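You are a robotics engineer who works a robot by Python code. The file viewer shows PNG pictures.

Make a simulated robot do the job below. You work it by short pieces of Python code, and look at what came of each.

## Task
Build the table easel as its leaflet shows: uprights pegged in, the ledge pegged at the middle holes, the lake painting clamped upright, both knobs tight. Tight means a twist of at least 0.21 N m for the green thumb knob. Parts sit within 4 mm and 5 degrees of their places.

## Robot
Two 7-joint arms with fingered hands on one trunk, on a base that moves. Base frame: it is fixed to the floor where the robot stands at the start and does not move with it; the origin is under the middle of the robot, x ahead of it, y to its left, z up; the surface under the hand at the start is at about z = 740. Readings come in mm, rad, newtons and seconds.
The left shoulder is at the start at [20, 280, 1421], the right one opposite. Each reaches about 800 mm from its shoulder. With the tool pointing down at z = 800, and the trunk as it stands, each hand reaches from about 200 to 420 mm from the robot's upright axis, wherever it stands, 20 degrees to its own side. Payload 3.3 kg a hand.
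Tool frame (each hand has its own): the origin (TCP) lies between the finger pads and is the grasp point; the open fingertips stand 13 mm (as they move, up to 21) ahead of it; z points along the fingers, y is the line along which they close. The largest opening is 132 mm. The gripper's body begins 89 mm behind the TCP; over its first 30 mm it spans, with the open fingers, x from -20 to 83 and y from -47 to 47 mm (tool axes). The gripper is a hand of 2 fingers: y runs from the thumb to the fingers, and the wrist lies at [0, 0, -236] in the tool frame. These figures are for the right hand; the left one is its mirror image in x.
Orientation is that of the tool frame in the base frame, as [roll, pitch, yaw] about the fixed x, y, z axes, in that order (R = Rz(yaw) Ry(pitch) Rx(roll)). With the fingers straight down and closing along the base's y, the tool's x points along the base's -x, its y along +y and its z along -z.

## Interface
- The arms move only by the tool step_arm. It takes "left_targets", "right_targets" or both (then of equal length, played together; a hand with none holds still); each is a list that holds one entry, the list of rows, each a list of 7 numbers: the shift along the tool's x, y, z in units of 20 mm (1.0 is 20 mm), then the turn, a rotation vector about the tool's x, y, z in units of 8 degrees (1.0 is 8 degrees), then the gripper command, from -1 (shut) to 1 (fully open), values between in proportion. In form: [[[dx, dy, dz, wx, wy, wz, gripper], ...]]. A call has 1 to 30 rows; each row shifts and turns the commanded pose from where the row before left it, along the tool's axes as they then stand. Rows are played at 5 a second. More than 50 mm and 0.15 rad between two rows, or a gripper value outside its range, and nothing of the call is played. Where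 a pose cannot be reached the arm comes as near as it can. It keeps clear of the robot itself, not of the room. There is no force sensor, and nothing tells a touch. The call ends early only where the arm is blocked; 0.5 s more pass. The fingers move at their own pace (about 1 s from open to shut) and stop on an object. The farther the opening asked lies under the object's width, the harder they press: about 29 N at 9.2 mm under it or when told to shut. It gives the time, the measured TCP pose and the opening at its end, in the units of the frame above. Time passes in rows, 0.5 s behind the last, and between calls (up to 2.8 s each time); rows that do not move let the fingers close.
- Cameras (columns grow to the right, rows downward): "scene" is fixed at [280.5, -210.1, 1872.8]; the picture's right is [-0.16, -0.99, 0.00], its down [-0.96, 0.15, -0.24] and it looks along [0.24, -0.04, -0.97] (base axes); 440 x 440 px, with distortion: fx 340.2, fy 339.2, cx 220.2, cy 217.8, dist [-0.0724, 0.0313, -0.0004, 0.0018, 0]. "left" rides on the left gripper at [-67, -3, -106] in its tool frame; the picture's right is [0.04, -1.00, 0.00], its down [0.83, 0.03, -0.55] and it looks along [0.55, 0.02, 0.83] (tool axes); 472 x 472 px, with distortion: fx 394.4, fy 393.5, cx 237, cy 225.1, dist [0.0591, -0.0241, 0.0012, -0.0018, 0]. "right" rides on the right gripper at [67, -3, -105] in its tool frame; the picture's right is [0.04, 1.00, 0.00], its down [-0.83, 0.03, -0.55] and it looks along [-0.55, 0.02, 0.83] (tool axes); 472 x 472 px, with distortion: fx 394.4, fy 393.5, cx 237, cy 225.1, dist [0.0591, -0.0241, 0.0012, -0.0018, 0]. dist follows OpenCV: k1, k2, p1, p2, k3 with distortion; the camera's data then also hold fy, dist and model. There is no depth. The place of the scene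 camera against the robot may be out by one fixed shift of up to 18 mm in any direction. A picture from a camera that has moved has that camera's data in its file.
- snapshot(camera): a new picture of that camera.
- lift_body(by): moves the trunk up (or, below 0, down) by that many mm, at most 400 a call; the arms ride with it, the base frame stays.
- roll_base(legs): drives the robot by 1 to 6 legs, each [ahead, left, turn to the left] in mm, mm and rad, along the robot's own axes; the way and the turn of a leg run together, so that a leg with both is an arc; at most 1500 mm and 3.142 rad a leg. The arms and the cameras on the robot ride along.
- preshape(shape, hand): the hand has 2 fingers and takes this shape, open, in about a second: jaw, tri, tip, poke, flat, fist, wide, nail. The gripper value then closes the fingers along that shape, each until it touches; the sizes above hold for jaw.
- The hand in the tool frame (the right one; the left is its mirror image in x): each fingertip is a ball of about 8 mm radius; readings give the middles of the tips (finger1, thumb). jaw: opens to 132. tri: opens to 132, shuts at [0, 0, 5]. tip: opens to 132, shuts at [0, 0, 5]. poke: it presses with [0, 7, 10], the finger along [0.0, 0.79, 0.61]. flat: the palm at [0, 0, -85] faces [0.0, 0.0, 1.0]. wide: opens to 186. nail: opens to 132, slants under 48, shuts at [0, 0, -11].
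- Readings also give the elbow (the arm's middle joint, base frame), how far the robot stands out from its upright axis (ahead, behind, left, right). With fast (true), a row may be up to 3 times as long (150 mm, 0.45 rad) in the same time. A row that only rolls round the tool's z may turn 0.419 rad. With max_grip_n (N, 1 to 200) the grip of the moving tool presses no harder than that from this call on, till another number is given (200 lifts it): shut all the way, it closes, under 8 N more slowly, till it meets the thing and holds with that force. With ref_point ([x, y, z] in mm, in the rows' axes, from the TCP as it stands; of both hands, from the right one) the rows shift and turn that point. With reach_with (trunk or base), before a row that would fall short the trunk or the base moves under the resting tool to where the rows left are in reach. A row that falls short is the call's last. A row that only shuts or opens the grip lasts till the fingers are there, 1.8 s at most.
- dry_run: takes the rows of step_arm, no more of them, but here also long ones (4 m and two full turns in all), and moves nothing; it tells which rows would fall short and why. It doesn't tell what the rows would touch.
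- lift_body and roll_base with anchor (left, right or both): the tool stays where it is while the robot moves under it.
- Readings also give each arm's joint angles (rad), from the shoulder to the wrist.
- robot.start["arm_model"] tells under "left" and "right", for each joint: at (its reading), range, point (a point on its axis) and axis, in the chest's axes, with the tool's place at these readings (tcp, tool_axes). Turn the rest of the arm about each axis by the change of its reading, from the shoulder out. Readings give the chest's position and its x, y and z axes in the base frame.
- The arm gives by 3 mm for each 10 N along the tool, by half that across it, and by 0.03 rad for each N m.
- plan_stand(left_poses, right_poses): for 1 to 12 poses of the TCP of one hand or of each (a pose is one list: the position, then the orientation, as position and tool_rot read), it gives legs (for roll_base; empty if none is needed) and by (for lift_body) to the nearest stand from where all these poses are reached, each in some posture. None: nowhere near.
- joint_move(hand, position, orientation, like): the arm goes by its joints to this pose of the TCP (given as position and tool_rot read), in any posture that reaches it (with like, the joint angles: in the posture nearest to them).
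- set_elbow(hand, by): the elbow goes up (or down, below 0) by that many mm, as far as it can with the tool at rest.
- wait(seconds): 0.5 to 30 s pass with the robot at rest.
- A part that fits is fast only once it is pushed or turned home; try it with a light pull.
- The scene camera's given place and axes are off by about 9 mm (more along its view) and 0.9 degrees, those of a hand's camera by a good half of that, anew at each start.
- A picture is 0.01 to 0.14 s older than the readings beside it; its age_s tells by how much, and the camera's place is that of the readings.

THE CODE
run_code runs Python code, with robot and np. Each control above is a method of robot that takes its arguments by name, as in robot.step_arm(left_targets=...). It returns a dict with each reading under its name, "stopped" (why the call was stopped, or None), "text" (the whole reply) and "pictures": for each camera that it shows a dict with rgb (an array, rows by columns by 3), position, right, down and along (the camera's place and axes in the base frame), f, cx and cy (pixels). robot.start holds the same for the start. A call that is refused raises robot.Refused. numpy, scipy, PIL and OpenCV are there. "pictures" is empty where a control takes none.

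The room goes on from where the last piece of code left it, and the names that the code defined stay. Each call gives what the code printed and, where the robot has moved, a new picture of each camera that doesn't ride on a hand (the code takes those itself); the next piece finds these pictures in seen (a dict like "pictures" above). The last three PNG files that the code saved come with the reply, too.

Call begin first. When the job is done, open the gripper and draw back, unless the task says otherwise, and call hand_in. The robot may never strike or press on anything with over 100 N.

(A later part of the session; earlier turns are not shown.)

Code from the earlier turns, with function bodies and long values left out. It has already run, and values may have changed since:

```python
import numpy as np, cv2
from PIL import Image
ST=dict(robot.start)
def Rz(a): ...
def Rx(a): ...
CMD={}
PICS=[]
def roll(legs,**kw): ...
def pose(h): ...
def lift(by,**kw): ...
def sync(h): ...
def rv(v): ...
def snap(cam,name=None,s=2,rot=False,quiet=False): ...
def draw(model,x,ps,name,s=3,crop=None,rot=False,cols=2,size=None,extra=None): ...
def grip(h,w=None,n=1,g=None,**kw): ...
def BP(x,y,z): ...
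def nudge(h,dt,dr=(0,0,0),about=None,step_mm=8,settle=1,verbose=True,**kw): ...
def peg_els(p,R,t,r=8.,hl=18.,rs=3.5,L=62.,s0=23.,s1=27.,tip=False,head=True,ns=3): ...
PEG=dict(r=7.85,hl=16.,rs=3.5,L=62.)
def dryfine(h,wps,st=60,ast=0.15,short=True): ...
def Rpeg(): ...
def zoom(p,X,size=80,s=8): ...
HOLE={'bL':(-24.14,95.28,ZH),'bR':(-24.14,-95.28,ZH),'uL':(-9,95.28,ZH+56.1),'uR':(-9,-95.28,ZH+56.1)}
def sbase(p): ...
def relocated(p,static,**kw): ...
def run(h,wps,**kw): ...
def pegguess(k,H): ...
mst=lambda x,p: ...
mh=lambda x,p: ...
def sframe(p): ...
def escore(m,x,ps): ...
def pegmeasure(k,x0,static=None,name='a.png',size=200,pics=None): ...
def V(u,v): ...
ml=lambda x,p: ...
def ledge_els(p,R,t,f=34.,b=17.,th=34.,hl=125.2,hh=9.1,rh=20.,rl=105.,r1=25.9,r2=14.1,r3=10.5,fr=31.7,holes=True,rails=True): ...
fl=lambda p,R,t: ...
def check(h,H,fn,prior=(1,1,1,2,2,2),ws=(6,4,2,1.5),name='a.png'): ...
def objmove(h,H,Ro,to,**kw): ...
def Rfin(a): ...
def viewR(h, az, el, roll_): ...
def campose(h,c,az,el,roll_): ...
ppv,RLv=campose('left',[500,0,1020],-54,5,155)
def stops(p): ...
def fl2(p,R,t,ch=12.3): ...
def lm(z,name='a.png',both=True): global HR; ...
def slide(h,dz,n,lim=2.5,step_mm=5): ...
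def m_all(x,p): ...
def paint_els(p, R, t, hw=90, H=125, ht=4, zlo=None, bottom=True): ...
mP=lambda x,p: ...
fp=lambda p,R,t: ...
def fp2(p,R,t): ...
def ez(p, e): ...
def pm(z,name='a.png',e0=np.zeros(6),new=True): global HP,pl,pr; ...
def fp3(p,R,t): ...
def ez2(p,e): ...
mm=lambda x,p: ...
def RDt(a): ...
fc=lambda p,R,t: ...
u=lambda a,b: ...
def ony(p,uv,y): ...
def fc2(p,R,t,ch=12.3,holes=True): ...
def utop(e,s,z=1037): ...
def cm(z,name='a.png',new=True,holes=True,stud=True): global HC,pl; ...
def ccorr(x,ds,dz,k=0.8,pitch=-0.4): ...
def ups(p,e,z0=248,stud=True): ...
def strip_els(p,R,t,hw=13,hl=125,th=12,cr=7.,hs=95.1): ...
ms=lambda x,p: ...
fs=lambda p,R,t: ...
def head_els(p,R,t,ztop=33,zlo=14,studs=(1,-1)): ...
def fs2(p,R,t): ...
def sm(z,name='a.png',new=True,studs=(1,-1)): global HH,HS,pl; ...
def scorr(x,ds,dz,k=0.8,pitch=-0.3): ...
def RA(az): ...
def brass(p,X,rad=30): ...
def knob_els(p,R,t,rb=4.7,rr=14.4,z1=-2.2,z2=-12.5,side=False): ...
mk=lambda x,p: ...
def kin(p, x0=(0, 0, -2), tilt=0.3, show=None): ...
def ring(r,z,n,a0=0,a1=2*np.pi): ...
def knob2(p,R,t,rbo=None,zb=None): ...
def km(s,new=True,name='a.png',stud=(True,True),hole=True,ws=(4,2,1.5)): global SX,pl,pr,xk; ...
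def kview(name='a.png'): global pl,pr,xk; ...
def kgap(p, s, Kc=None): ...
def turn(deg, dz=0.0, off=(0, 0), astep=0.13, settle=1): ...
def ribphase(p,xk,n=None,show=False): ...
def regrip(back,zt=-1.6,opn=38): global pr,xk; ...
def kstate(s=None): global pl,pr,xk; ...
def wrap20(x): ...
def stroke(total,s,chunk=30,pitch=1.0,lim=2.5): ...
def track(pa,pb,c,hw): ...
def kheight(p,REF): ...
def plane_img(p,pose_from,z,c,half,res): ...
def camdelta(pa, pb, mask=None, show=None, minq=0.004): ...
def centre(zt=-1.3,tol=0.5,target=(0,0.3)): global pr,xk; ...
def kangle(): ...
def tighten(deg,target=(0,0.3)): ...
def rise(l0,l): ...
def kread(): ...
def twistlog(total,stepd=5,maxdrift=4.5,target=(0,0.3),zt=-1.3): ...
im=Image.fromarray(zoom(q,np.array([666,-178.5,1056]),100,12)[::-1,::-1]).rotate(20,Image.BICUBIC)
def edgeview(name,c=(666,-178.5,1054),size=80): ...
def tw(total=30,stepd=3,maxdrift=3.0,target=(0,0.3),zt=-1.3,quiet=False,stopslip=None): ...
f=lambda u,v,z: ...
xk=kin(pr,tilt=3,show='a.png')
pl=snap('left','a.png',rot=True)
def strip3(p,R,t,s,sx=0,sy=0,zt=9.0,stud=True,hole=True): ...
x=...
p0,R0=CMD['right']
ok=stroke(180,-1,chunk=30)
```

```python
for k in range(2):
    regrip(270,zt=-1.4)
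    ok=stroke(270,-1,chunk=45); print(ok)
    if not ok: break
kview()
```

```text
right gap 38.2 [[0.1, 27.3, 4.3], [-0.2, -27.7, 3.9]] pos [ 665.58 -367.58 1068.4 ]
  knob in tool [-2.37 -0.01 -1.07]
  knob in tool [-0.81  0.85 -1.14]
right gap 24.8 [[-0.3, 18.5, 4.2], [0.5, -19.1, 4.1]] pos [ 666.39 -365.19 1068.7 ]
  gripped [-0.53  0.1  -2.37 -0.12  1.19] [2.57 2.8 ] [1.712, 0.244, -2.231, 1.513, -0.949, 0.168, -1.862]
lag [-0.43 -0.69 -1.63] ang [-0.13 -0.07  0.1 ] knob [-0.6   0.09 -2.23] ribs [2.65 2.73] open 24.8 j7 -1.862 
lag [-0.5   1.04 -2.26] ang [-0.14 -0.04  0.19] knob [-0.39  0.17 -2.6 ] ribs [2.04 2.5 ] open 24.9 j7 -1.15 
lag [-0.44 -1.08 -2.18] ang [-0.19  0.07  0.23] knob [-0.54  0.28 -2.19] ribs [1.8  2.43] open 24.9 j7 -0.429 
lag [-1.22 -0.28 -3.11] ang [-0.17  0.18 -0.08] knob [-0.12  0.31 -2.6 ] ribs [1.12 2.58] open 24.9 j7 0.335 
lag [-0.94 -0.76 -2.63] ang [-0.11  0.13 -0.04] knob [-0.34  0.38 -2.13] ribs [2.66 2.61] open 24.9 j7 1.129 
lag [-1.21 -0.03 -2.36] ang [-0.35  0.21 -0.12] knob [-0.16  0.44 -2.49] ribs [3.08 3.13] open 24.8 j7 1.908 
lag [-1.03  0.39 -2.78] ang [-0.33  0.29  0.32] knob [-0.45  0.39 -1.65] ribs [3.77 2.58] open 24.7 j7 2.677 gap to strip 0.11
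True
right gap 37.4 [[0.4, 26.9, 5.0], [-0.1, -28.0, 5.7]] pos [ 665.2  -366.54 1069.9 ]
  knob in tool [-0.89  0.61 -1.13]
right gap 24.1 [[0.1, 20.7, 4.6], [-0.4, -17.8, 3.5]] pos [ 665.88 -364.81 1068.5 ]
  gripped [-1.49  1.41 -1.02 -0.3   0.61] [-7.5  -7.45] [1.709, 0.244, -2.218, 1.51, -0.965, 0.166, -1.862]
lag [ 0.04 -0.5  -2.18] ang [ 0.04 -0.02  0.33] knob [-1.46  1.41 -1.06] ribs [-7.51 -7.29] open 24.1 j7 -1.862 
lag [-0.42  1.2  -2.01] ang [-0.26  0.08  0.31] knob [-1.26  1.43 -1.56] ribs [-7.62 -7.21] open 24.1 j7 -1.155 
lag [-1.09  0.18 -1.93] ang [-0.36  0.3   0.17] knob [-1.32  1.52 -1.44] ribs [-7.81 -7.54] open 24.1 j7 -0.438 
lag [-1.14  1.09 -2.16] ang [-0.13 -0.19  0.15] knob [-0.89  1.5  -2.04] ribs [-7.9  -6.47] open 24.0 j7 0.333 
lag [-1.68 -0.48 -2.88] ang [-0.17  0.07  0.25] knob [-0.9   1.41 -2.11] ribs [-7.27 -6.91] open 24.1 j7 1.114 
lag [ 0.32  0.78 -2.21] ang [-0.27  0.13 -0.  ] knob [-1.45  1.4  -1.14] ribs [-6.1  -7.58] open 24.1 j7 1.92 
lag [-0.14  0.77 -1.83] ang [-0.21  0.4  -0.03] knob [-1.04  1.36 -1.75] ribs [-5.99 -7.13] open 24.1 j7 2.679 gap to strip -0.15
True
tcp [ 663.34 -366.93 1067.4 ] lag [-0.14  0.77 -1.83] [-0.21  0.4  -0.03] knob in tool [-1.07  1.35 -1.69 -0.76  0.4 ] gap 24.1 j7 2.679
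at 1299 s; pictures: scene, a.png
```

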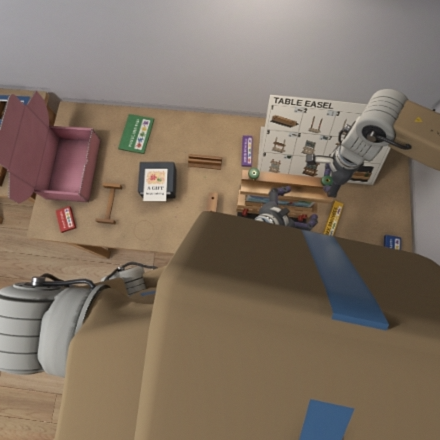

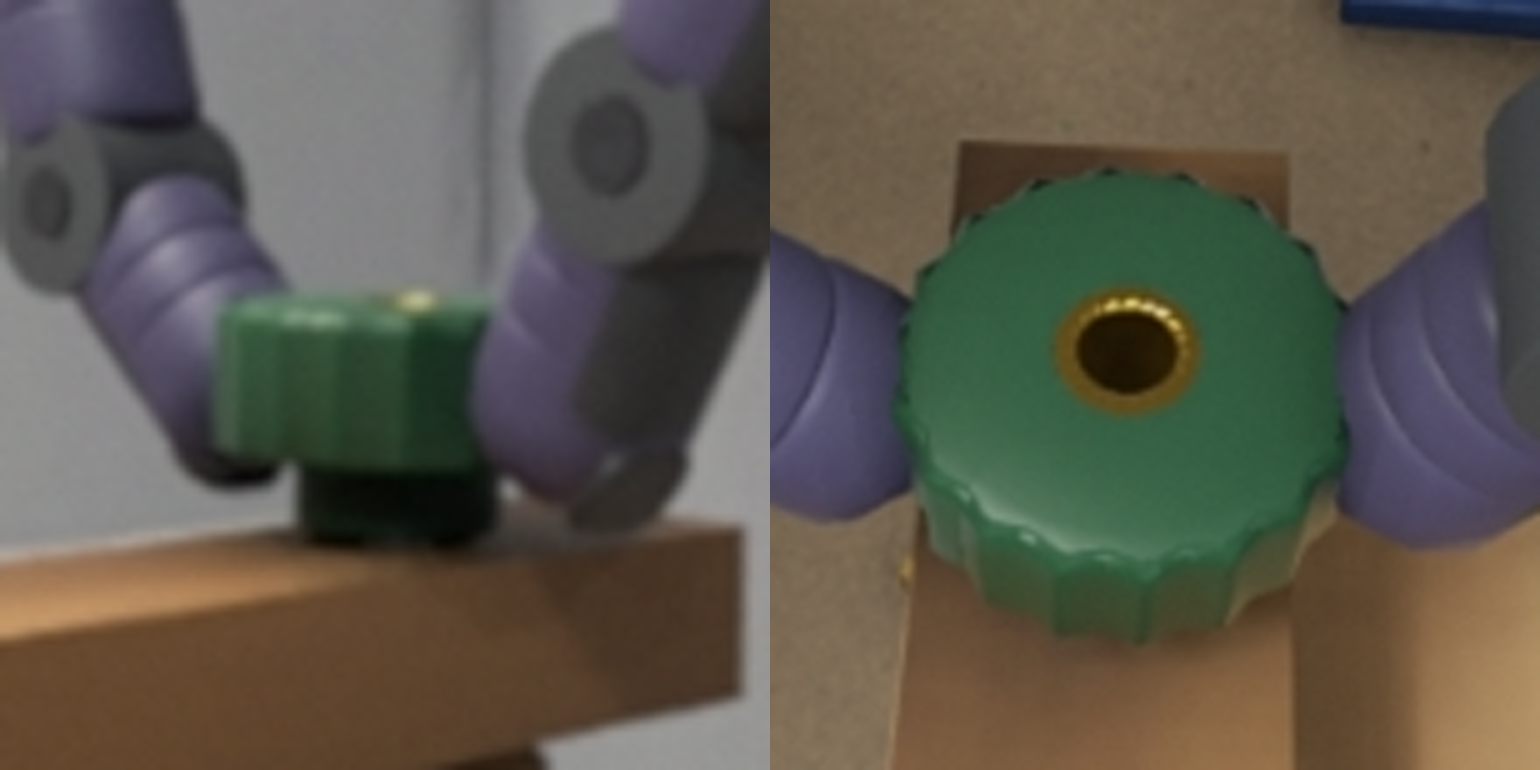

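```python
def stroke2(total,chunk=15,pitch=1.0,lim=3.0):
    global xk
    p,x1,ph,yaw=kread(); xk=x1; done=0; slip=np.zeros(2); log=[]
    while done<total-1e-6:
        c=min(chunk,total-done); turn(c,dz=-pitch*c/360,off=x1[:2],settle=0); done+=c
        p,x,ph2,yaw2=kread(); slip+=wrap20(ph2-ph); ph=ph2; log.append('%g: %.1f/%.1f'%(done,slip.mean(),x[0]))
        if abs(slip.mean())>lim or abs(x[0]-x1[0])>1.8:
            print(' | '.join(log)); print('resistance after',done); return done
    print(' | '.join(log)); return None
tot2=720
for k in range(3):
    regrip(270,zt=-1.2)
    r=stroke2(270); tot2+=270 if r is None else r
    if r is not None: break
print('total',tot2)
kview()
```

```text
right gap 39.4 [[0.3, 28.5, 4.5], [0.2, -26.7, 3.7]] pos [ 663.76 -367.75 1068.2 ]
  knob in tool [ 1.85  1.96 -0.61]
  knob in tool [-0.82  1.04 -1.17]
  knob in tool [-0.12  0.09 -0.39]
right gap 25.3 [[-0.2, 19.3, 5.1], [0.5, -18.5, 3.8]] pos [ 666.34 -366.55 1067.8 ]
  gripped [ 0.06  0.62 -1.64 -0.34  1.34] [2.55 2.61] [1.728, 0.241, -2.246, 1.522, -0.939, 0.18, -1.85]
15: -0.0/0.2 | 30: -0.3/0.4 | 45: -0.5/0.1 | 60: 0.2/0.3 | 75: -0.3/0.5 | 90: 0.0/0.2 | 105: 0.2/0.3 | 120: -0.3/0.7 | 135: -0.4/0.7 | 150: 0.7/0.7 | 165: -0.0/0.8 | 180: 0.9/0.9 | 195: 0.3/0.7 | 210: 0.5/0.6 | 225: 0.5/0.2 | 240: 0.8/0.7 | 255: 0.7/0.4 | 270: 0.9/0.5
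right gap 38.2 [[0.4, 26.6, 5.3], [-0.8, -26.7, 4.9]] pos [ 662.9 -368.8 1068.2]
  knob in tool [-0.17  0.31 -1.14]
right gap 24.7 [[0.1, 20.3, 4.8], [-0.5, -18.8, 4.1]] pos [ 665.24 -367.46 1067.9 ]
  gripped [-0.63  0.87 -1.42 -0.09  1.08] [-7.29 -6.71] [1.717, 0.241, -2.248, 1.517, -0.934, 0.175, -1.854]
15: -0.2/-0.6 | 30: -0.4/-0.3 | 45: -0.1/-0.8 | 60: -0.1/-0.6 | 75: 0.0/-0.4 | 90: -0.1/-0.6 | 105: 0.1/-0.4 | 120: -0.2/-0.4 | 135: -0.1/-0.3 | 150: -0.7/-0.4 | 165: -0.3/-0.1 | 180: 0.2/-0.3 | 195: 0.5/-0.2 | 210: 0.2/-0.8 | 225: 0.4/-0.7 | 240: 0.4/-0.6 | 255: 0.4/-0.8 | 270: 0.1/-0.9
right gap 38.9 [[0.1, 26.8, 5.2], [0.4, -27.3, 4.1]] pos [ 663.56 -366.97 1068.8 ]
  knob in tool [-0.04  1.73 -0.22]
  knob in tool [ 0.12  0.67 -1.05]
right gap 24.5 [[0.3, 19.2, 4.9], [0.7, -18.4, 3.6]] pos [ 664.65 -369.16 1065.7 ]
  gripped [-0.04  0.53 -1.58 -0.12  1.1 ] [2.08 2.47] [1.702, 0.25, -2.222, 1.513, -0.962, 0.159, -1.861]
15: -0.9/0.1 | 30: -1.7/0.2 | 45: -2.4/0.2 | 60: -3.3/0.4
resistance after 60
total 1320
tcp [ 664.94 -368.68 1066.1 ] lag [ 1.84  1.31 -3.89] [-0.    0.08  0.09] knob in tool [ 0.49  0.34 -2.01  1.12  0.69] gap 24.4 j7 -0.911
at 1362 s; pictures: scene, a.png
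```

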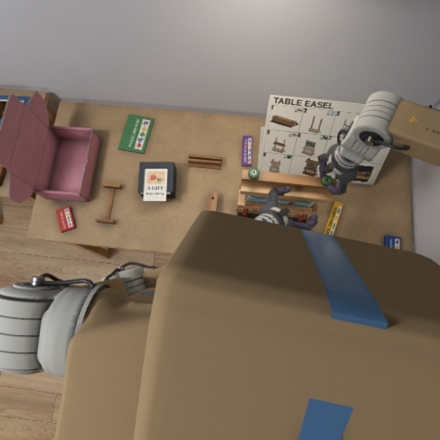

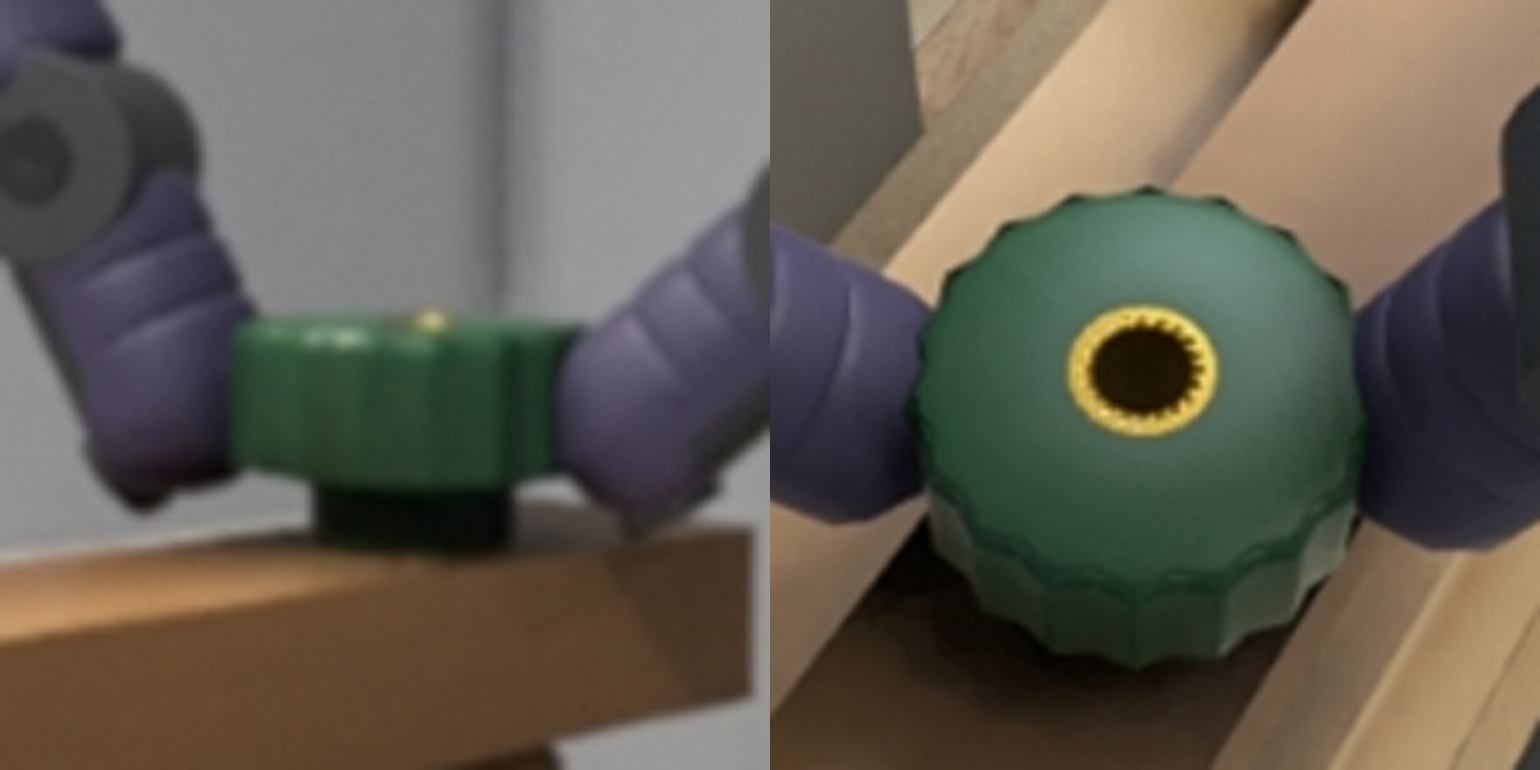

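```python
def stroke3(total,chunk=5,lim=2.5,maxdrift=1.8):
    global xk
    p,x1,ph,yaw=kread(); xk=x1; done=0; slip=np.zeros(2); log=[]; print('phase',ph)
    res=None
    while done<total-1e-6:
        c=min(chunk,total-done); turn(c,dz=-c/360,off=x1[:2],settle=0); done+=c
        p,x,ph2,yaw2=kread(); ds=wrap20(ph2-ph); slip+=ds; ph=ph2; log.append('%g: %.1f/%.1f'%(done,slip.mean(),x[0]))
        if abs(ds.mean())>lim or abs(x[0]-x1[0])>maxdrift: res=done; break
    print(' | '.join(log),'end phase',ph,'j7',ST['right_joint angles'][6]); return res,p
r,pa=stroke3(190); print(r)
```

```text
phase [-0.33 -0.62]
5: -0.5/0.4 | 10: -0.5/0.4 | 15: -0.6/0.2 | 20: -1.2/0.2 | 25: -1.3/0.3 | 30: -1.5/0.2 | 35: -2.2/0.2 | 40: -3.2/0.8 | 45: -9.2/3.3 end phase [-9.7  -9.63] j7 -0.18
45
at 1367 s; pictures: scene
```

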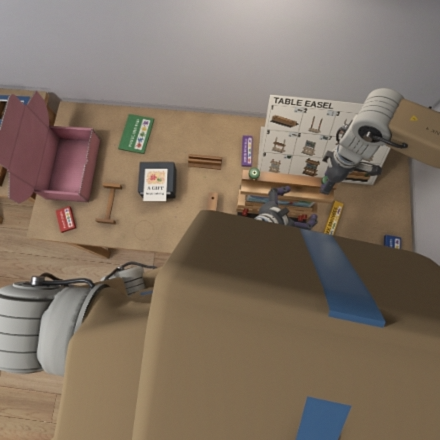

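```python
grip('right',38,n=2)
turn(-15,astep=0.15)
pa=tw(45,stepd=3,maxdrift=2.0)
```

```text
right gap 38.7 [[-0.2, 27.6, 4.7], [0.1, -27.8, 4.7]] pos [ 664.83 -366.32 1069.1 ]
centred [ 0.21  0.35 -1.07] gripped [ 0.19  0.56 -1.95] phase [4.7 4.7]
3: slip -2.8 knob 0.1 dx -0.1 ph 1.9 | 6: slip -4.5 knob 1.0 dx 0.1 ph 0.2 | 9: slip -5.8 knob 2.5 dx 0.1 ph -1.0 | 12: slip -6.0 knob 5.3 dx 0.3 ph -1.3 | 15: slip -7.1 knob 7.2 dx 0.3 ph -2.4 | 18: slip -10.9 knob 7.0 dx 3.2 ph -6.2
spring-back [-0.7  -2.78  0.44 -0.07  0.03 -0.29] 73 88 -> 0.17 N m
knob advanced (mod 20) [7.33 6.69]
at 1379 s; pictures: scene
```

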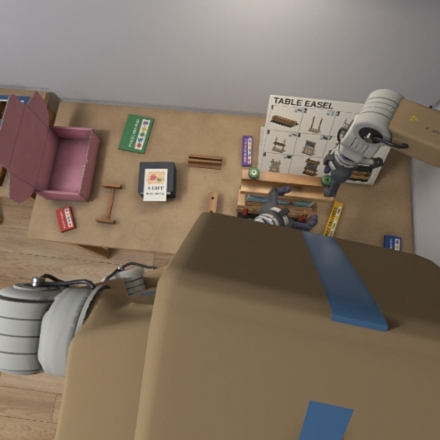

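```python
turn(7,astep=0.15)
pa=tw(30,stepd=2,maxdrift=2.0,stopslip=5.8)
```

```text
centred [-0.19 -0.1  -0.6 ] gripped [-0.16  0.44 -1.36] phase [5.  4.4]
2: slip -1.9 knob -0.1 dx -0.2 ph 2.7 | 4: slip -3.7 knob 0.0 dx 0.2 ph 1.0 | 6: slip -5.2 knob 0.4 dx 0.1 ph -0.5 | 8: slip -6.3 knob 1.2 dx 0.2 ph -1.6
spring-back [ 0.   -0.54  0.04  0.   -0.07 -0.84] 88 109 -> 0.49 N m
knob advanced (mod 20) [0.79 0.7 ]
at 1388 s; pictures: scene
```

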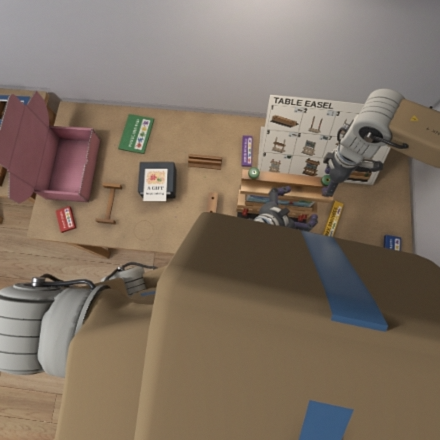

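```python
centre(zt=-1.0); a0=kangle()
grip('right',g=-1,n=3,max_grip_n=200)
z0=pose('right')[0][2]
for i in range(4):
    nudge('right',[0,0,-2.0],step_mm=2,verbose=False); p,x,ph,yaw=kread(); print(pose('right')[0][2]-z0,x,ph)
nudge('right',[0,0,8.0],step_mm=3,verbose=False); print(pose('right')[0][2]-z0)
grip('right',38,n=2)
pa=tw(30,stepd=2,maxdrift=2.0,stopslip=6.3)
```

```text
right gap 24.9 [[0.1, 20.4, 3.9], [-0.2, -18.0, 4.4]] pos [ 666.33 -367.27 1066.4 ]
-1.900000000000091 [-0.53  1.09 -1.79  0.06 -0.11] [4.21 4.97]
-2.300000000000182 [-0.4   1.1  -2.28  0.09 -0.11] [4.19 4.78]
-2.0 [-0.32  1.08 -2.88  0.09 -0.1 ] [4.56 5.06]
-2.5 [-0.4   1.08 -3.31  0.08 -0.06] [4.13 4.44]
-0.10000000000013642
right gap 39.5 [[0.1, 27.0, 4.6], [0.0, -27.3, 4.3]] pos [ 666.74 -367.27 1066.6 ]
centred [-0.27  0.2  -1.66] gripped [-0.43  1.21 -2.16] phase [4.4 4.7]
2: slip -1.8 knob 0.1 dx -0.2 ph 2.7 | 4: slip -2.8 knob 0.9 dx -0.0 ph 1.7 | 6: slip -4.7 knob 0.9 dx -0.2 ph -0.1 | 8: slip -6.4 knob 1.1 dx -0.0 ph -1.8
spring-back [-0.06 -0.09  0.17  0.06 -0.05 -0.61] 93 103 -> 0.35 N m
knob advanced (mod 20) [0.4 0.7]
at 1401 s; pictures: scene
```

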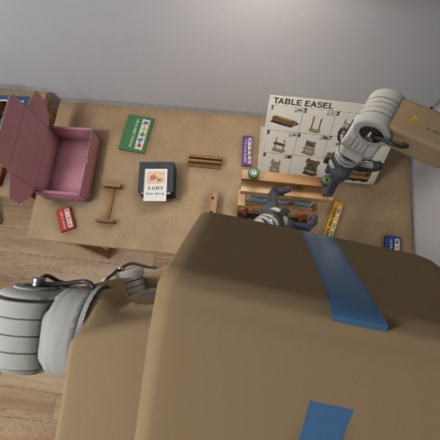

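```python
grip('right',44,n=2)
sync('right'); nudge('right',[0,0,60],step_mm=20)
sync('left'); pL,RL=pose('left')
run('left',[(pL+[-45,70,40],RL),(np.array([548,20,1230.]),RLv)])
sync('right')
print(dryfine('right',[(np.array([666,-178,1130.]),RA(270)),(np.array([666,-178,1068.]),RA(270)),(np.array([666,-178,1068.]),RA(240))]))
```

```text
right gap 43.3 [[-0.4, 30.0, 5.7], [0.3, -31.5, 4.8]] pos [ 667.61 -367.04 1066.1 ]
right at [ 666.83 -366.83 1125.7 ] err [ 0.78 -0.21  0.4 ] [ 0.01  0.06 -0.  ] gap 43.3 elb [ 553. -523. 1498.] t 1402.9
left at [ 547.85   19.29 1231.2 ] err [ 0.15  0.71 -1.2 ] [0.2  0.09 0.39] gap 79.3 elb [ 296.  397. 1441.] t 1406.4
[0.171, 1.539, -0.661, 2.382, -0.251, 0.213, -0.019]
[4, 6, 8] right hand would fall short: row 4, 5, 6, 7, 8 (row 4: the arm would meet the robot's body; short by 4.0 mm and 0.0 rad; no clear posture reaches the last pose from here; it does with the base 100.0 mm ahead and 0.0 to the left; it does with the tool turned by
at 1406 s; pictures: scene
```

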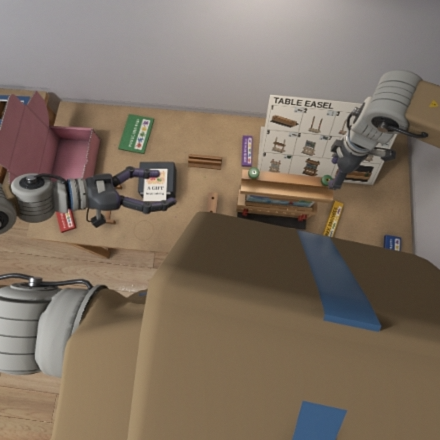

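```python
roll([[0,190,0]]); sync('left'); sync('right')
run('right',[(np.array([666,-177,1095.]),RA(270))])
pr=snap('right',quiet=True); xk=kin(pr,x0=(0,0,26),show='a.png'); print(xk,pr['tcp'][0]+pr['tcp'][1]@xk[:3],ribphase(pr,xk,18))
```

```text
base T (array([249.17,  16.81]), np.float64(0.07498466513784408)) stands out [485.0, 298.0, 638.0, 420.0]
right at [ 663.75 -179.81 1094.  ] err [2.25 2.81 1.  ] [ 0.29  0.26 -0.06] gap 43.3 elb [ 554. -334. 1482.] t 1410.0
[1.67, 0.335, -2.016, 1.546, -1.161, 0.098, -0.356]
[-3.41 -2.39 26.47 -0.03  0.05] [ 666.27 -176.53 1067.53] [-6.37 -4.92]
at 1410 s; pictures: scene, a.png
```

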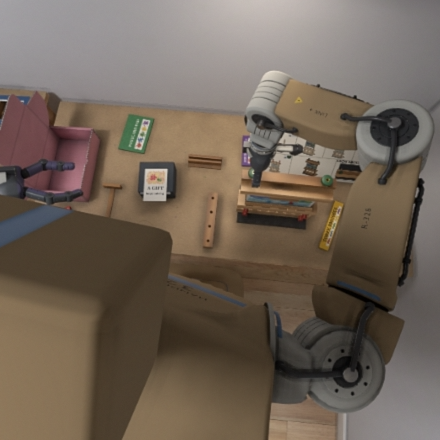

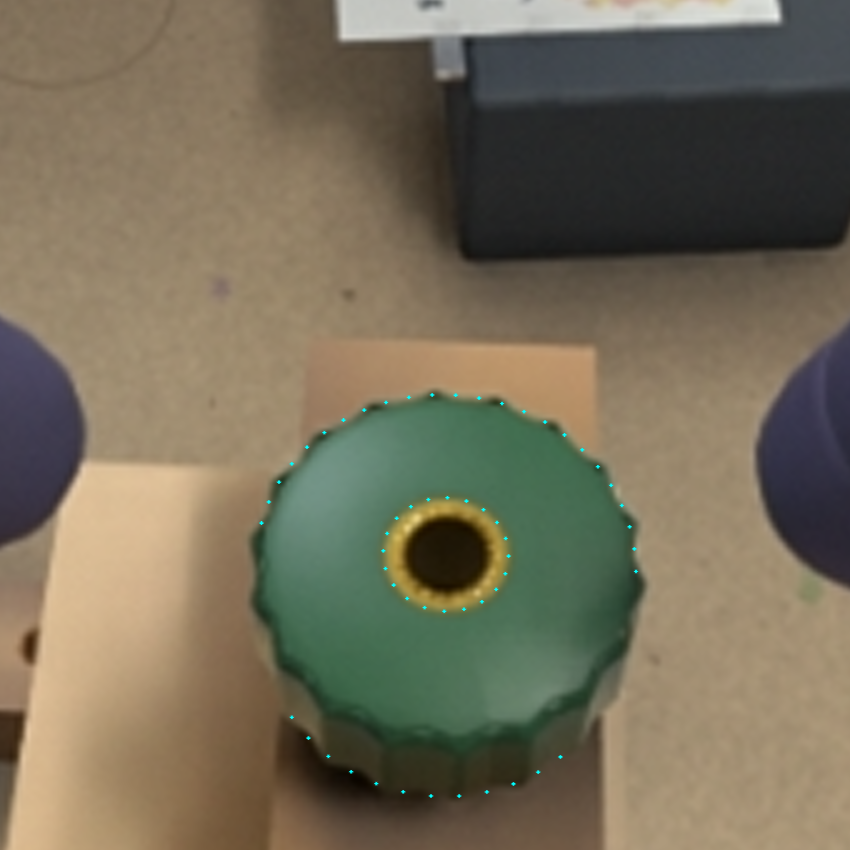

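```python
R=CMD['right'][1]; nudge('right',R@((xk[:3]-[0,0.3,8])*[0.8,0.8,1]),step_mm=8)
pr=snap('right',quiet=True); xk=kin(pr,x0=(0,0,8)); print(xk)
R=CMD['right'][1]; nudge('right',R@((xk[:3]-[0,0.3,1])*[0.8,0.8,1]),step_mm=4)
grip('right',38,n=1)
pa=tw(30,stepd=2,maxdrift=2.0,stopslip=8.0,target=(-0.6,0.3))
```

```text
right at [ 667.81 -176.36 1076.8 ] err [-0.3   1.22 -0.57] [ 0.2   0.07 -0.04] gap 43.3 elb [ 556. -329. 1464.] t 1411.0
[-0.44  0.91  7.84  0.02  0.12]
right at [ 666.24 -175.53 1069.7 ] err [ 0.78  0.73 -0.31] [ 0.2   0.18 -0.04] gap 43.3 elb [ 555. -327. 1462.] t 1411.8
right gap 34.2 [[0.0, 22.9, 4.2], [0.1, -24.9, 4.0]] pos [ 666.17 -175.66 1069.6 ]
centred [-0.63  0.09 -1.24] gripped [-0.73  1.07 -1.88] phase [-5.8 -5.3]
2: slip -1.7 knob 0.2 dx -0.9 ph -7.2 | 4: slip -3.6 knob 0.0 dx -0.8 ph -9.1 | 6: slip -5.8 knob -0.2 dx -0.8 ph 8.6 | 8: slip -7.6 knob -0.1 dx -0.6 ph 6.9 | 10: slip -8.7 knob 0.5 dx -0.6 ph 5.7
spring-back [-0.76  0.04  0.18  0.02 -0.02 -0.92] 107 136 -> 0.54 N m
knob advanced (mod 20) [0.53 0.14]
at 1423 s; pictures: scene
```

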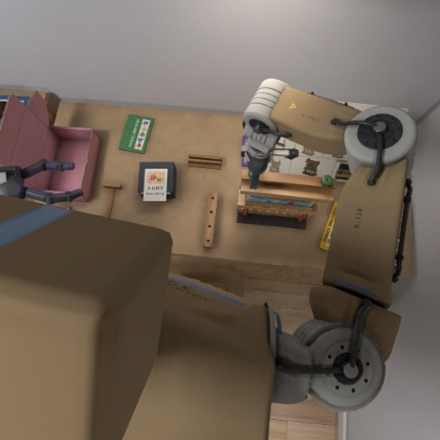

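```python
grip('right',46,n=2)
sync('right'); nudge('right',[0,0,70],step_mm=20)
run('right',[(np.array([600,-200,1150.]),RA(270))])
sync('left')
for c,az,el,ro in [([400,-130,1010],-28,-22,180),([400,-130,1010],-28,-22,160),([380,-100,1050],-30,-25,180),([420,-60,1000],-40,-18,170)]:
    p1,R1=campose('left',c,az,el,ro); print(c,p1,dryfine('left',[(p1,R1)]))
```

```text
right gap 46.0 [[-0.2, 30.8, 4.9], [0.1, -31.4, 4.3]] pos [ 668.36 -176.11 1066.8 ]
right at [ 665.41 -176.69 1137.5 ] err [ 2.95  0.57 -0.7 ] [0. 0. 0.] gap 45.9 elb [ 550. -340. 1505.] t 1425.7
right at [ 596.94 -200.98 1149.9 ] err [3.06 0.98 0.1 ] [-0.11  0.38  0.11] gap 45.9 elb [ 535. -381. 1526.] t 1426.6
[1.845, 0.504, -1.997, 2.004, -1.206, 0.089, -0.099]
[400, -130, 1010] [ 501.51 -184.61  960.53] [9] left hand would fall short: row 8, 9 (row 8: the arm would meet the robot's body; short by 33.0 mm and 0.052 rad; no clear posture reaches the last pose from here; it does with the base -141.0 mm ahead and -141.0 to the left; with reach_with the robot looks fo
[400, -130, 1010] [ 501.21 -185.46  960.86] [9] left hand would fall short: row 8, 9 (row 8: the arm would meet the robot's body; short by 5.0 mm and 0.0 rad; no clear posture reaches the last pose from here; it does with the base -71.0 mm ahead and -71.0 to the left; it does with the tool turned by [-0.419
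[380, -100, 1050] [ 477.16 -156.75  994.57] [8] left hand would fall short: row 8 (row 8: the arm would meet the robot's body; short by 57.0 mm and 0.105 rad; no clear posture reaches the last pose from here; it does with the base 0.0 mm ahead and -100.0 to the left; it does with the tool turned by [-0.489,
[420, -60, 1000] [ 510.11 -136.94  958.82] [8] left hand would fall short: row 8 (row 8: the arm would meet the robot's body; short by 6.0 mm and 0.0 rad; the last pose is in reach with the trunk moved by -50.0 mm; with reach_with the robot looks for a place from which the rows are in reach)
at 1427 s; pictures: scene
```

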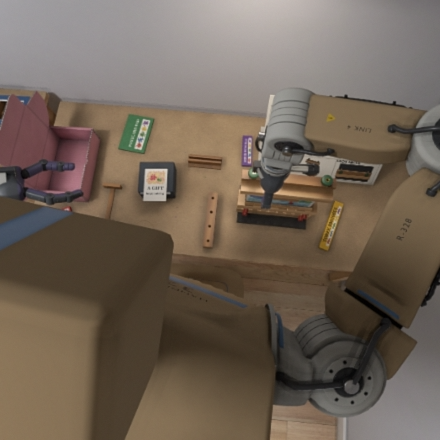

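```python
roll([[-170,0,0],[0,-200,0]]); lift(-150); sync('left'); sync('right')
grip('left',g=1,n=1)
for c,az,el,ro in [([330,-170,980],-17,-12,180),([330,-170,980],-17,-12,160),([340,-130,980],-24,-12,170)]:
    p1,R1=campose('left',c,az,el,ro); print(c,p1,dryfine('left',[(p1,R1)]))
```

```text
base T (array([  82.62, -191.34]), np.float64(0.18957622416400888)) stands out [416.0, 303.0, 637.0, 464.0]
chest [  87.13 -189.22 1312.3 ] L [ 376.86    5.65 1082.1 ] R [ 429.71 -405.79 1001.9 ]
left gap 131.7 [[0.3, 73.5, 5.8], [-0.3, -74.7, 4.9]] pos [ 377.05    5.71 1081.7 ]
[330, -170, 980] [ 446.61 -206.24  951.3 ] [6] every row is in reach
[330, -170, 980] [ 446.42 -207.11  951.65] [5] every row is in reach
[340, -130, 980] [ 451.16 -180.61  951.44] [5] every row is in reach
at 1433 s; pictures: scene
```

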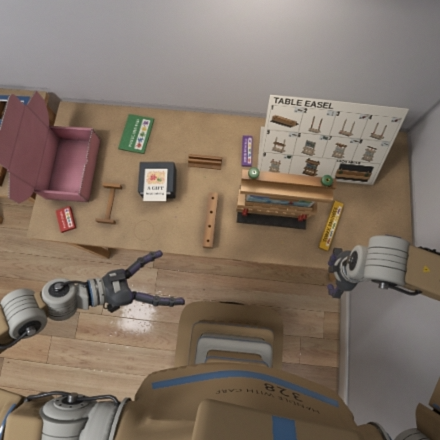

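```python
p1,R1=campose('left',[310,-170,980],-16,-12,180)
run('left',[(p1,R1)])
pl=snap('left','a.png',s=3,rot=True)
sc=snap('scene',quiet=True)
im=Image.fromarray(sc['rgb'][85:195,250:415]).resize((165*8,110*8),Image.LANCZOS); im.save('b.png')
```

```text
0 [6] left hand would fall short: row 4 (row 4: the arm can't take that pose from this posture; short by 5.0 mm and 0.017 rad; another posture of the arm reaches the last pose; with reach_with the robot looks for a place from which the rows are in reach)
Traceback (most recent call last):
  File "code288", line 2, in <module>
    run('left',[(p1,R1)])
    ~~~^^^^^^^^^^^^^^^^^^
  File "code95", line 5, in run
    if 'every row' not in t: print(i,t); raise RuntimeError('path not in reach')
                                         ^^^^^^^^^^^^^^^^^^^^^^^^^^^^^^^^^^^^^^^
RuntimeError: path not in reach
at 1433 s; pictures: scene
```

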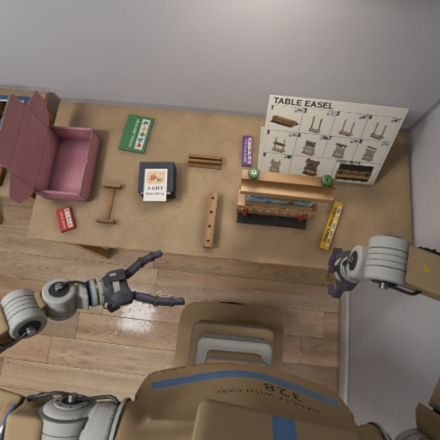

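```python
p1,R1=campose('left',[330,-170,980],-17,-12,180)
run('left',[(p1,R1)])
pl=snap('left','a.png',s=3,rot=True)
sc=snap('scene',quiet=True)
im=Image.fromarray(sc['rgb'][85:195,250:415]).resize((165*8,110*8),Image.LANCZOS); im.save('b.png')
```

```text
left at [ 445.48 -207.49  953.4 ] err [ 1.13  1.25 -2.1 ] [-0.24  0.17  0.51] gap 131.9 elb [ 279.   72. 1079.] t 1435.1
[0.609, 0.023, -1.155, 1.866, -1.213, -1.616, 0.585]
pic 888 left [ 332.15 -169.76  987.62]
at 1435 s; pictures: scene, a.png, b.png
```

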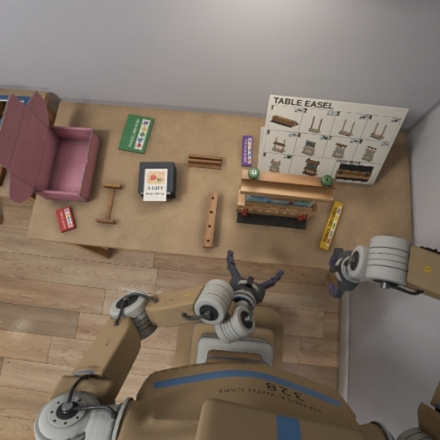

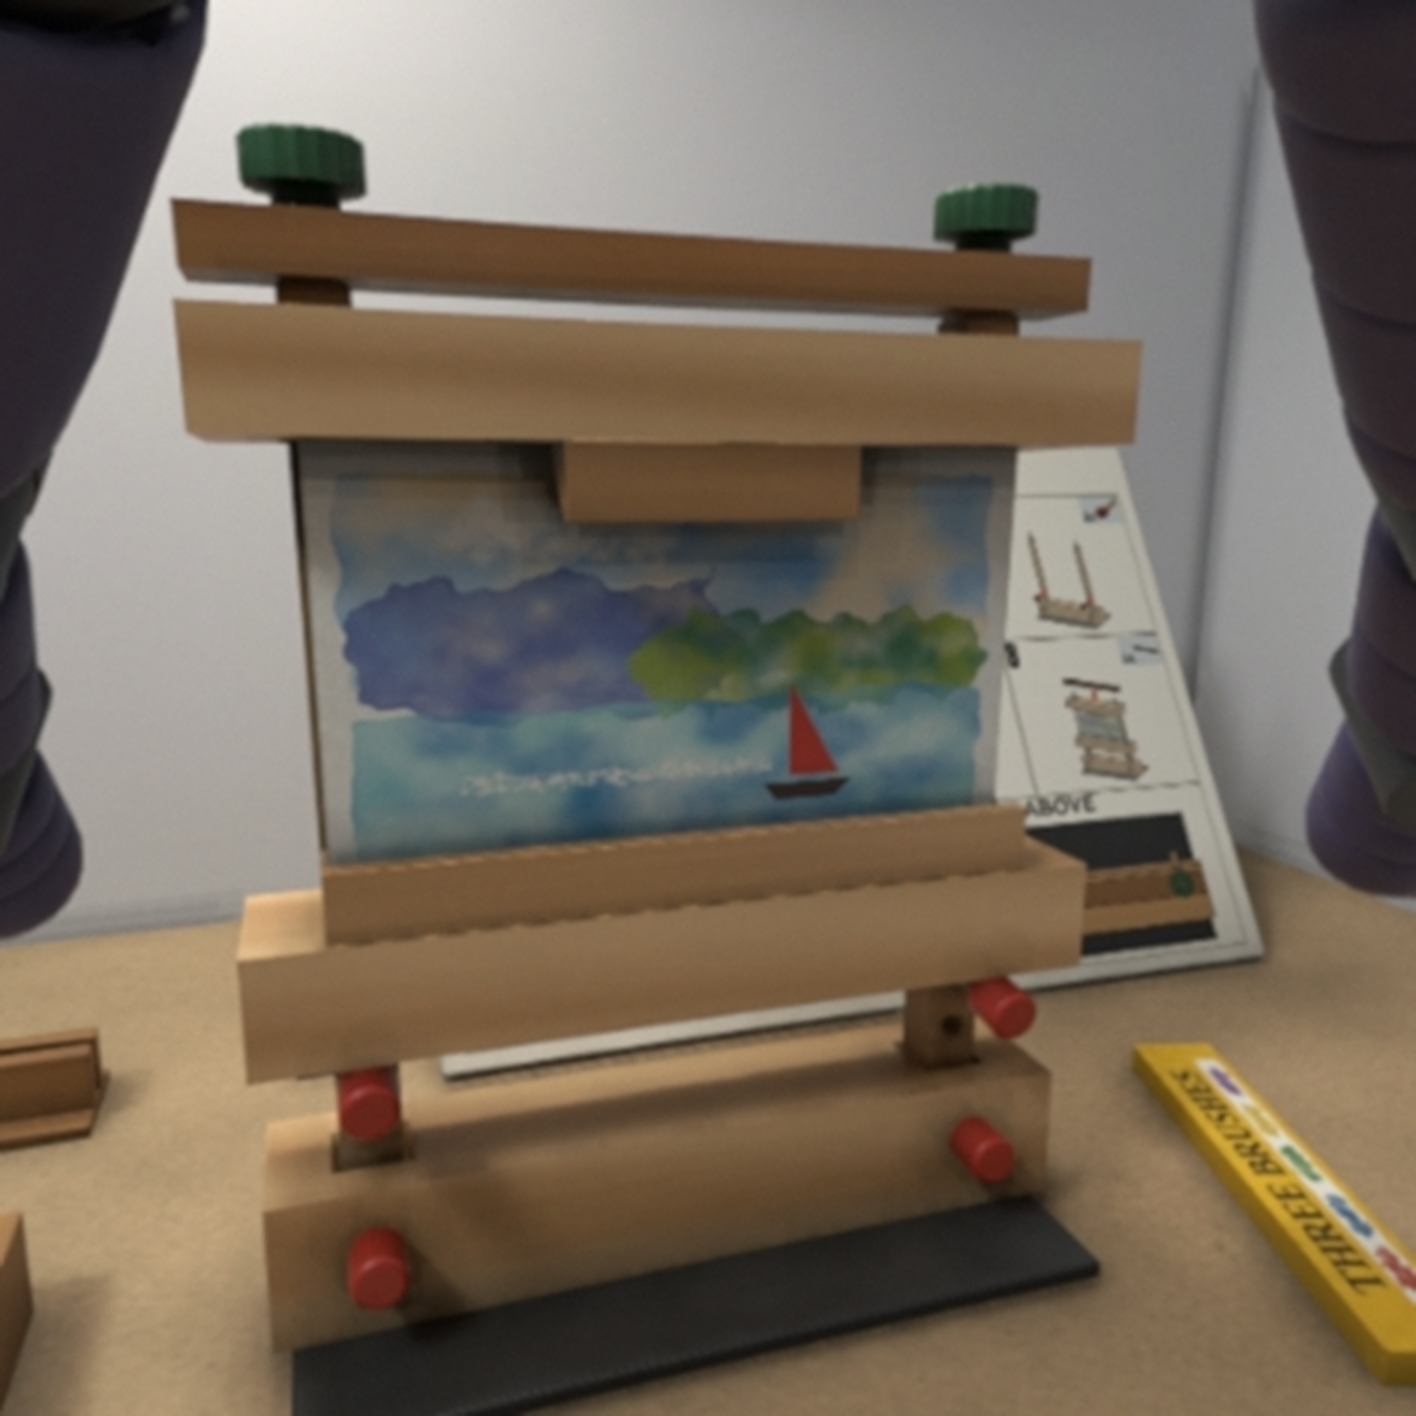

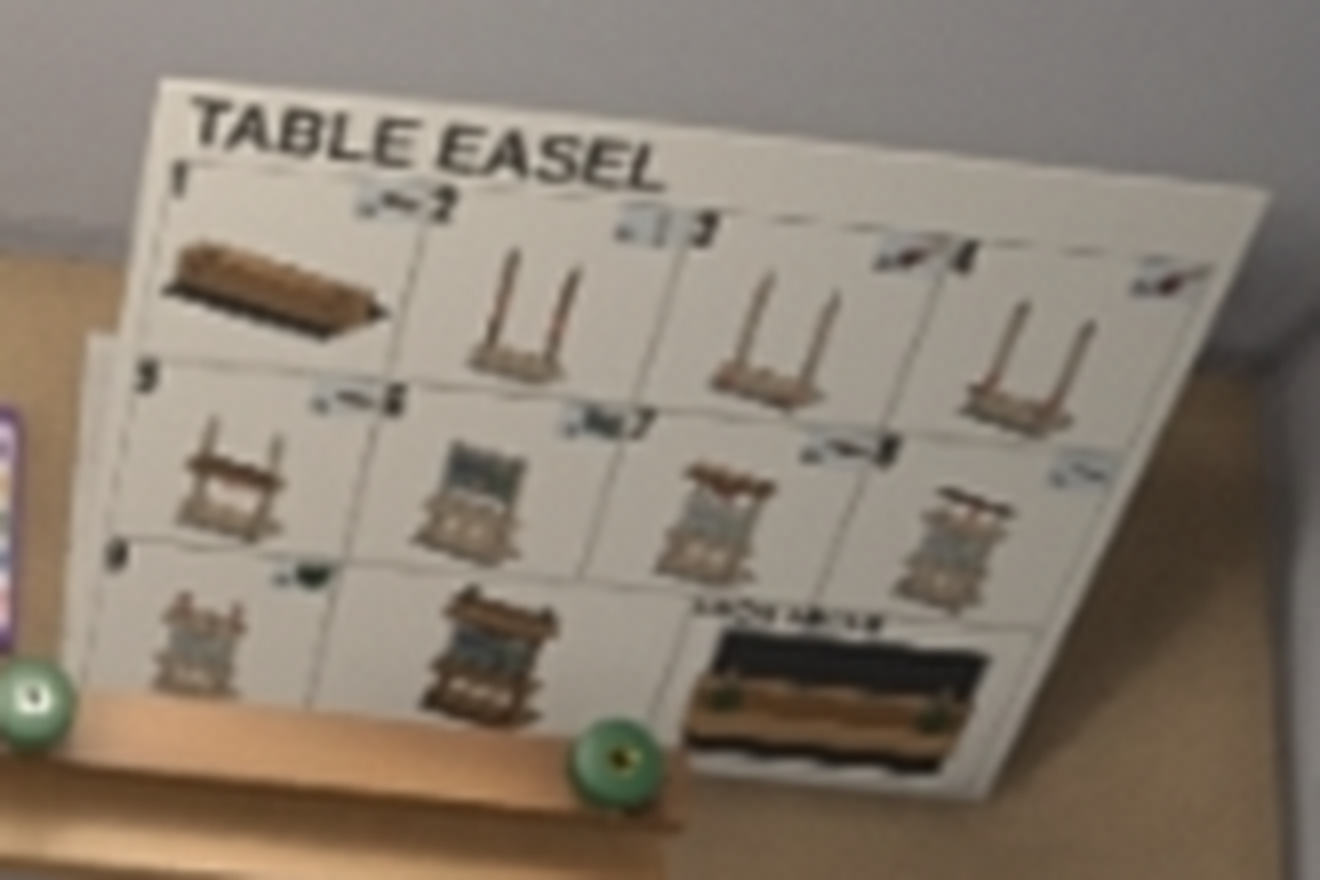

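```python
print(HOLE,PEG)
Image.fromarray(np.hstack([zoom(pl,BP(-25,-95,800),110,7)[::-1,::-1],zoom(pl,BP(-25,95,800),110,7)[::-1,::-1]])).save('a.png')
# older pictures that see the upper right peg
k=[kk for kk in HOLE if HOLE[kk][1]<0]; print(k)
out=[]
for p in PICS:
    if p['cam']=='scene': continue
    X=BP(-20,-95,815); v=X-p['position']; dist=np.linalg.norm(v)
    if dist<330 and v@p['along']/dist>0.85 and v[0]>20: out.append((p['id'],p['cam'][0],int(dist),int(np.degrees(np.arctan2(v[1],v[0]))),int(np.degrees(np.arcsin(v[2]/dist)))))
print(out)
```

```text
{'bL': (-24.14, 95.28, np.float64(774.2684186912319)), 'bR': (-24.14, -95.28, np.float64(774.2684186912319)), 'uL': (-9, 95.28, np.float64(830.3684186912319)), 'uR': (-9, -95.28, np.float64(830.3684186912319))} {'r': 7.85, 'hl': 16.0, 'rs': 3.5, 'L': 60.3}
['bR', 'uR']
[(5, 'r', 266, 23, -72), (6, 'r', 266, 23, -72), (7, 'r', 266, 23, -72), (8, 'r', 269, -27, -32), (9, 'r', 276, -11, -28), (10, 'r', 296, -49, -29), (11, 'r', 287, -67, -33), (15, 'r', 255, 13, -29), (16, 'r', 161, 29, -65), (19, 'r', 235, 3, -55), (20, 'r', 214, -3, -43), (21, 'r', 226, -6, -39), (26, 'r', 298, -47, -30), (50, 'r', 269, -43, -40), (55, 'r', 306, -1, -62), (56, 'r', 248, -2, -73), (57, 'l', 306, -67, -23), (58, 'r', 236, -4, -72), (59, 'l', 304, -67, -23), (60, 'r', 213, -3, -71), (61, 'l', 304, -67, -23), (62, 'r', 201, -4, -69), (63, 'l', 305, -66, -23), (64, 'r', 252, -2, -55), (94, 'r', 247, 7, -43), (96, 'r', 247, 7, -43), (98, 'r', 247, 7, -43), (133, 'r', 140, 0, -22), (135, 'r', 150, 0, -22), (137, 'r', 200, -1, -35), (145, 'r', 185, 0, -37), (147, 'r', 173, 0, -40), (149, 'r', 157, 0, -45), (151, 'r', 169, 0, -43)]
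at 1435 s; pictures: a.png
```

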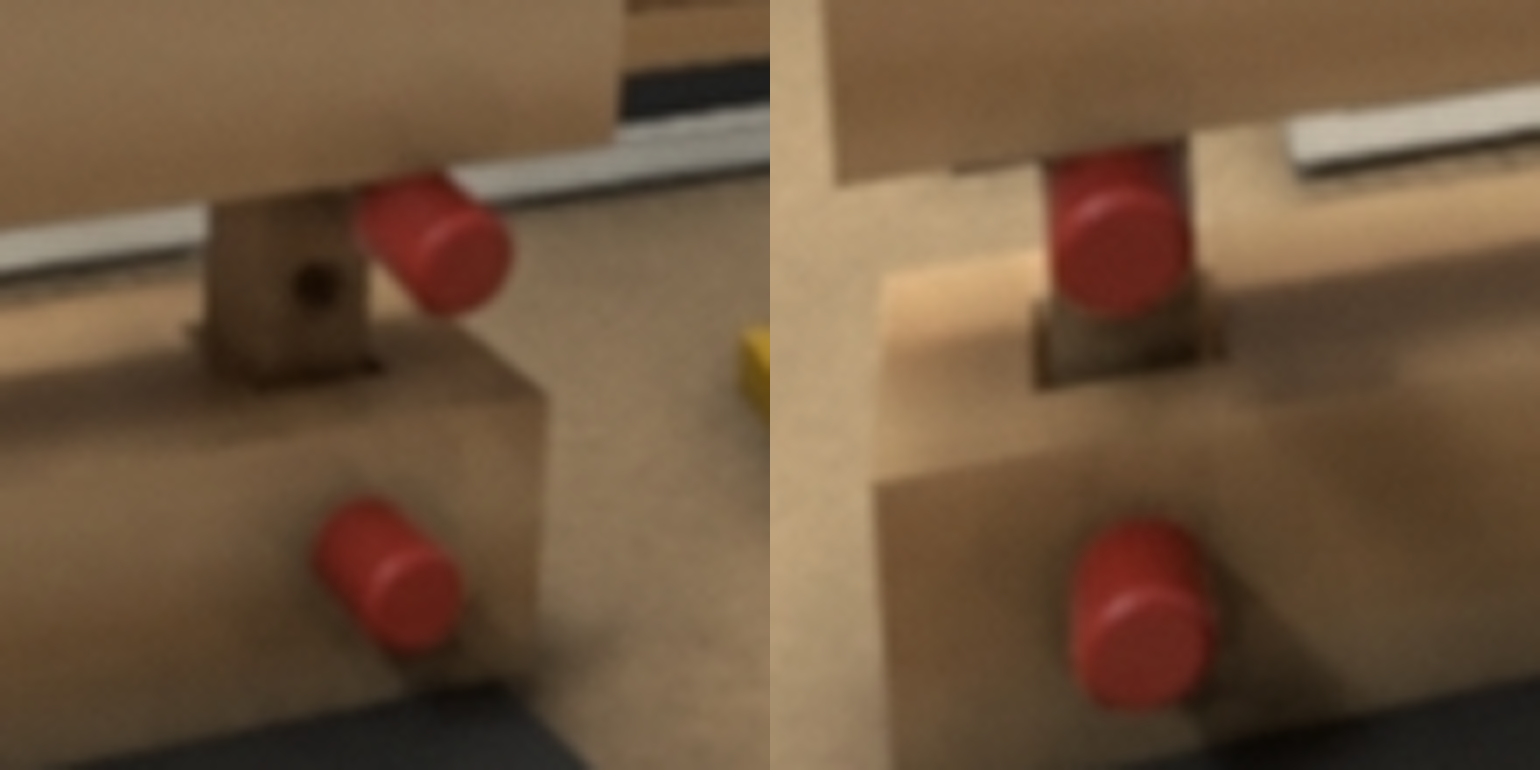

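```python
import linecache
keys=sorted([k for k in linecache.cache if k.startswith('code') and k[4:].isdigit()],key=lambda k:int(k[4:]))
q=relocated(pl,sbase); print(q['position']-pl['position'])
def mhead(k):
    def m(x,p):
        R=rv(np.radians([0,x[3],x[4]]))@Rpeg(); t=BP(*HOLE[k])+[-x[0],x[1],x[2]]-R[:,2]*16
        return peg_els(p,R,t,s1=0,**PEG)
    return m
mm=lambda x,p: sum([mhead(k)(np.zeros(5),p) for k in HOLE],[])+sframe(p)
draw(mm,None,[q],'a.png',s=4,cols=1,crop=BP(-25,0,810),size=340,rot=True)
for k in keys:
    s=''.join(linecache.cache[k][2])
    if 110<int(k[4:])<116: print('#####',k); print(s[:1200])
```

```text
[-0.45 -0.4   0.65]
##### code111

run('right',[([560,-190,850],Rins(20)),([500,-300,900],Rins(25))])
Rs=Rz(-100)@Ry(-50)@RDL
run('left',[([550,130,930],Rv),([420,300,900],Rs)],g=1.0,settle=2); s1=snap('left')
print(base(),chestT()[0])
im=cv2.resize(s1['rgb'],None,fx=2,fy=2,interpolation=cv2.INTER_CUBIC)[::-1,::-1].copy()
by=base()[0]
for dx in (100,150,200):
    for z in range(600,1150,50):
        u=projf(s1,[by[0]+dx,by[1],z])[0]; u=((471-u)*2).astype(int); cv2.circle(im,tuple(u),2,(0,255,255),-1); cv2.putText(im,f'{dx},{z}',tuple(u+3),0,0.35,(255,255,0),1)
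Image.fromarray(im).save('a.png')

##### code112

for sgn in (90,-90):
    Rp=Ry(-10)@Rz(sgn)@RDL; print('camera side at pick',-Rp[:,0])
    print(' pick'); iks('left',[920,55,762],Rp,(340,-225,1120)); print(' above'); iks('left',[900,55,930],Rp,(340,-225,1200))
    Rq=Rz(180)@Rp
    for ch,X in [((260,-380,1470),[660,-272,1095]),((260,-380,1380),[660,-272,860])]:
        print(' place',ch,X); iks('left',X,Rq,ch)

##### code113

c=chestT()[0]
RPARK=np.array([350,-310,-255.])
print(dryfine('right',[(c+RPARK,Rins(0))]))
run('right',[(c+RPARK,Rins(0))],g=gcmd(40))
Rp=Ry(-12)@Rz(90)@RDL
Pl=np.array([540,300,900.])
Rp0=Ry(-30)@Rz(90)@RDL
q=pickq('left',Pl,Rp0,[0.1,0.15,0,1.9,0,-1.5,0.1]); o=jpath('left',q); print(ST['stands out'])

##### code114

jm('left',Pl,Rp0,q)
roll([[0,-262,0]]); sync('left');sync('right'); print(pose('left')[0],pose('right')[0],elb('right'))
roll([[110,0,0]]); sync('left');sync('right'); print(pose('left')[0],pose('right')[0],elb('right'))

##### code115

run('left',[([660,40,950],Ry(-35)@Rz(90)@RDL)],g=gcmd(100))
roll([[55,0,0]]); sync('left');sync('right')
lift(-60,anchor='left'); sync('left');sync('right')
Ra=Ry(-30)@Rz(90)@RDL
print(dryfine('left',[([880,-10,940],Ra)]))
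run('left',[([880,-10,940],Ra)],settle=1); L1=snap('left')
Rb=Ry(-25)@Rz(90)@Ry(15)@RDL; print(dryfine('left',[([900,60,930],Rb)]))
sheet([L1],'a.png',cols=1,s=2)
at 1435 s; pictures: a.png
```

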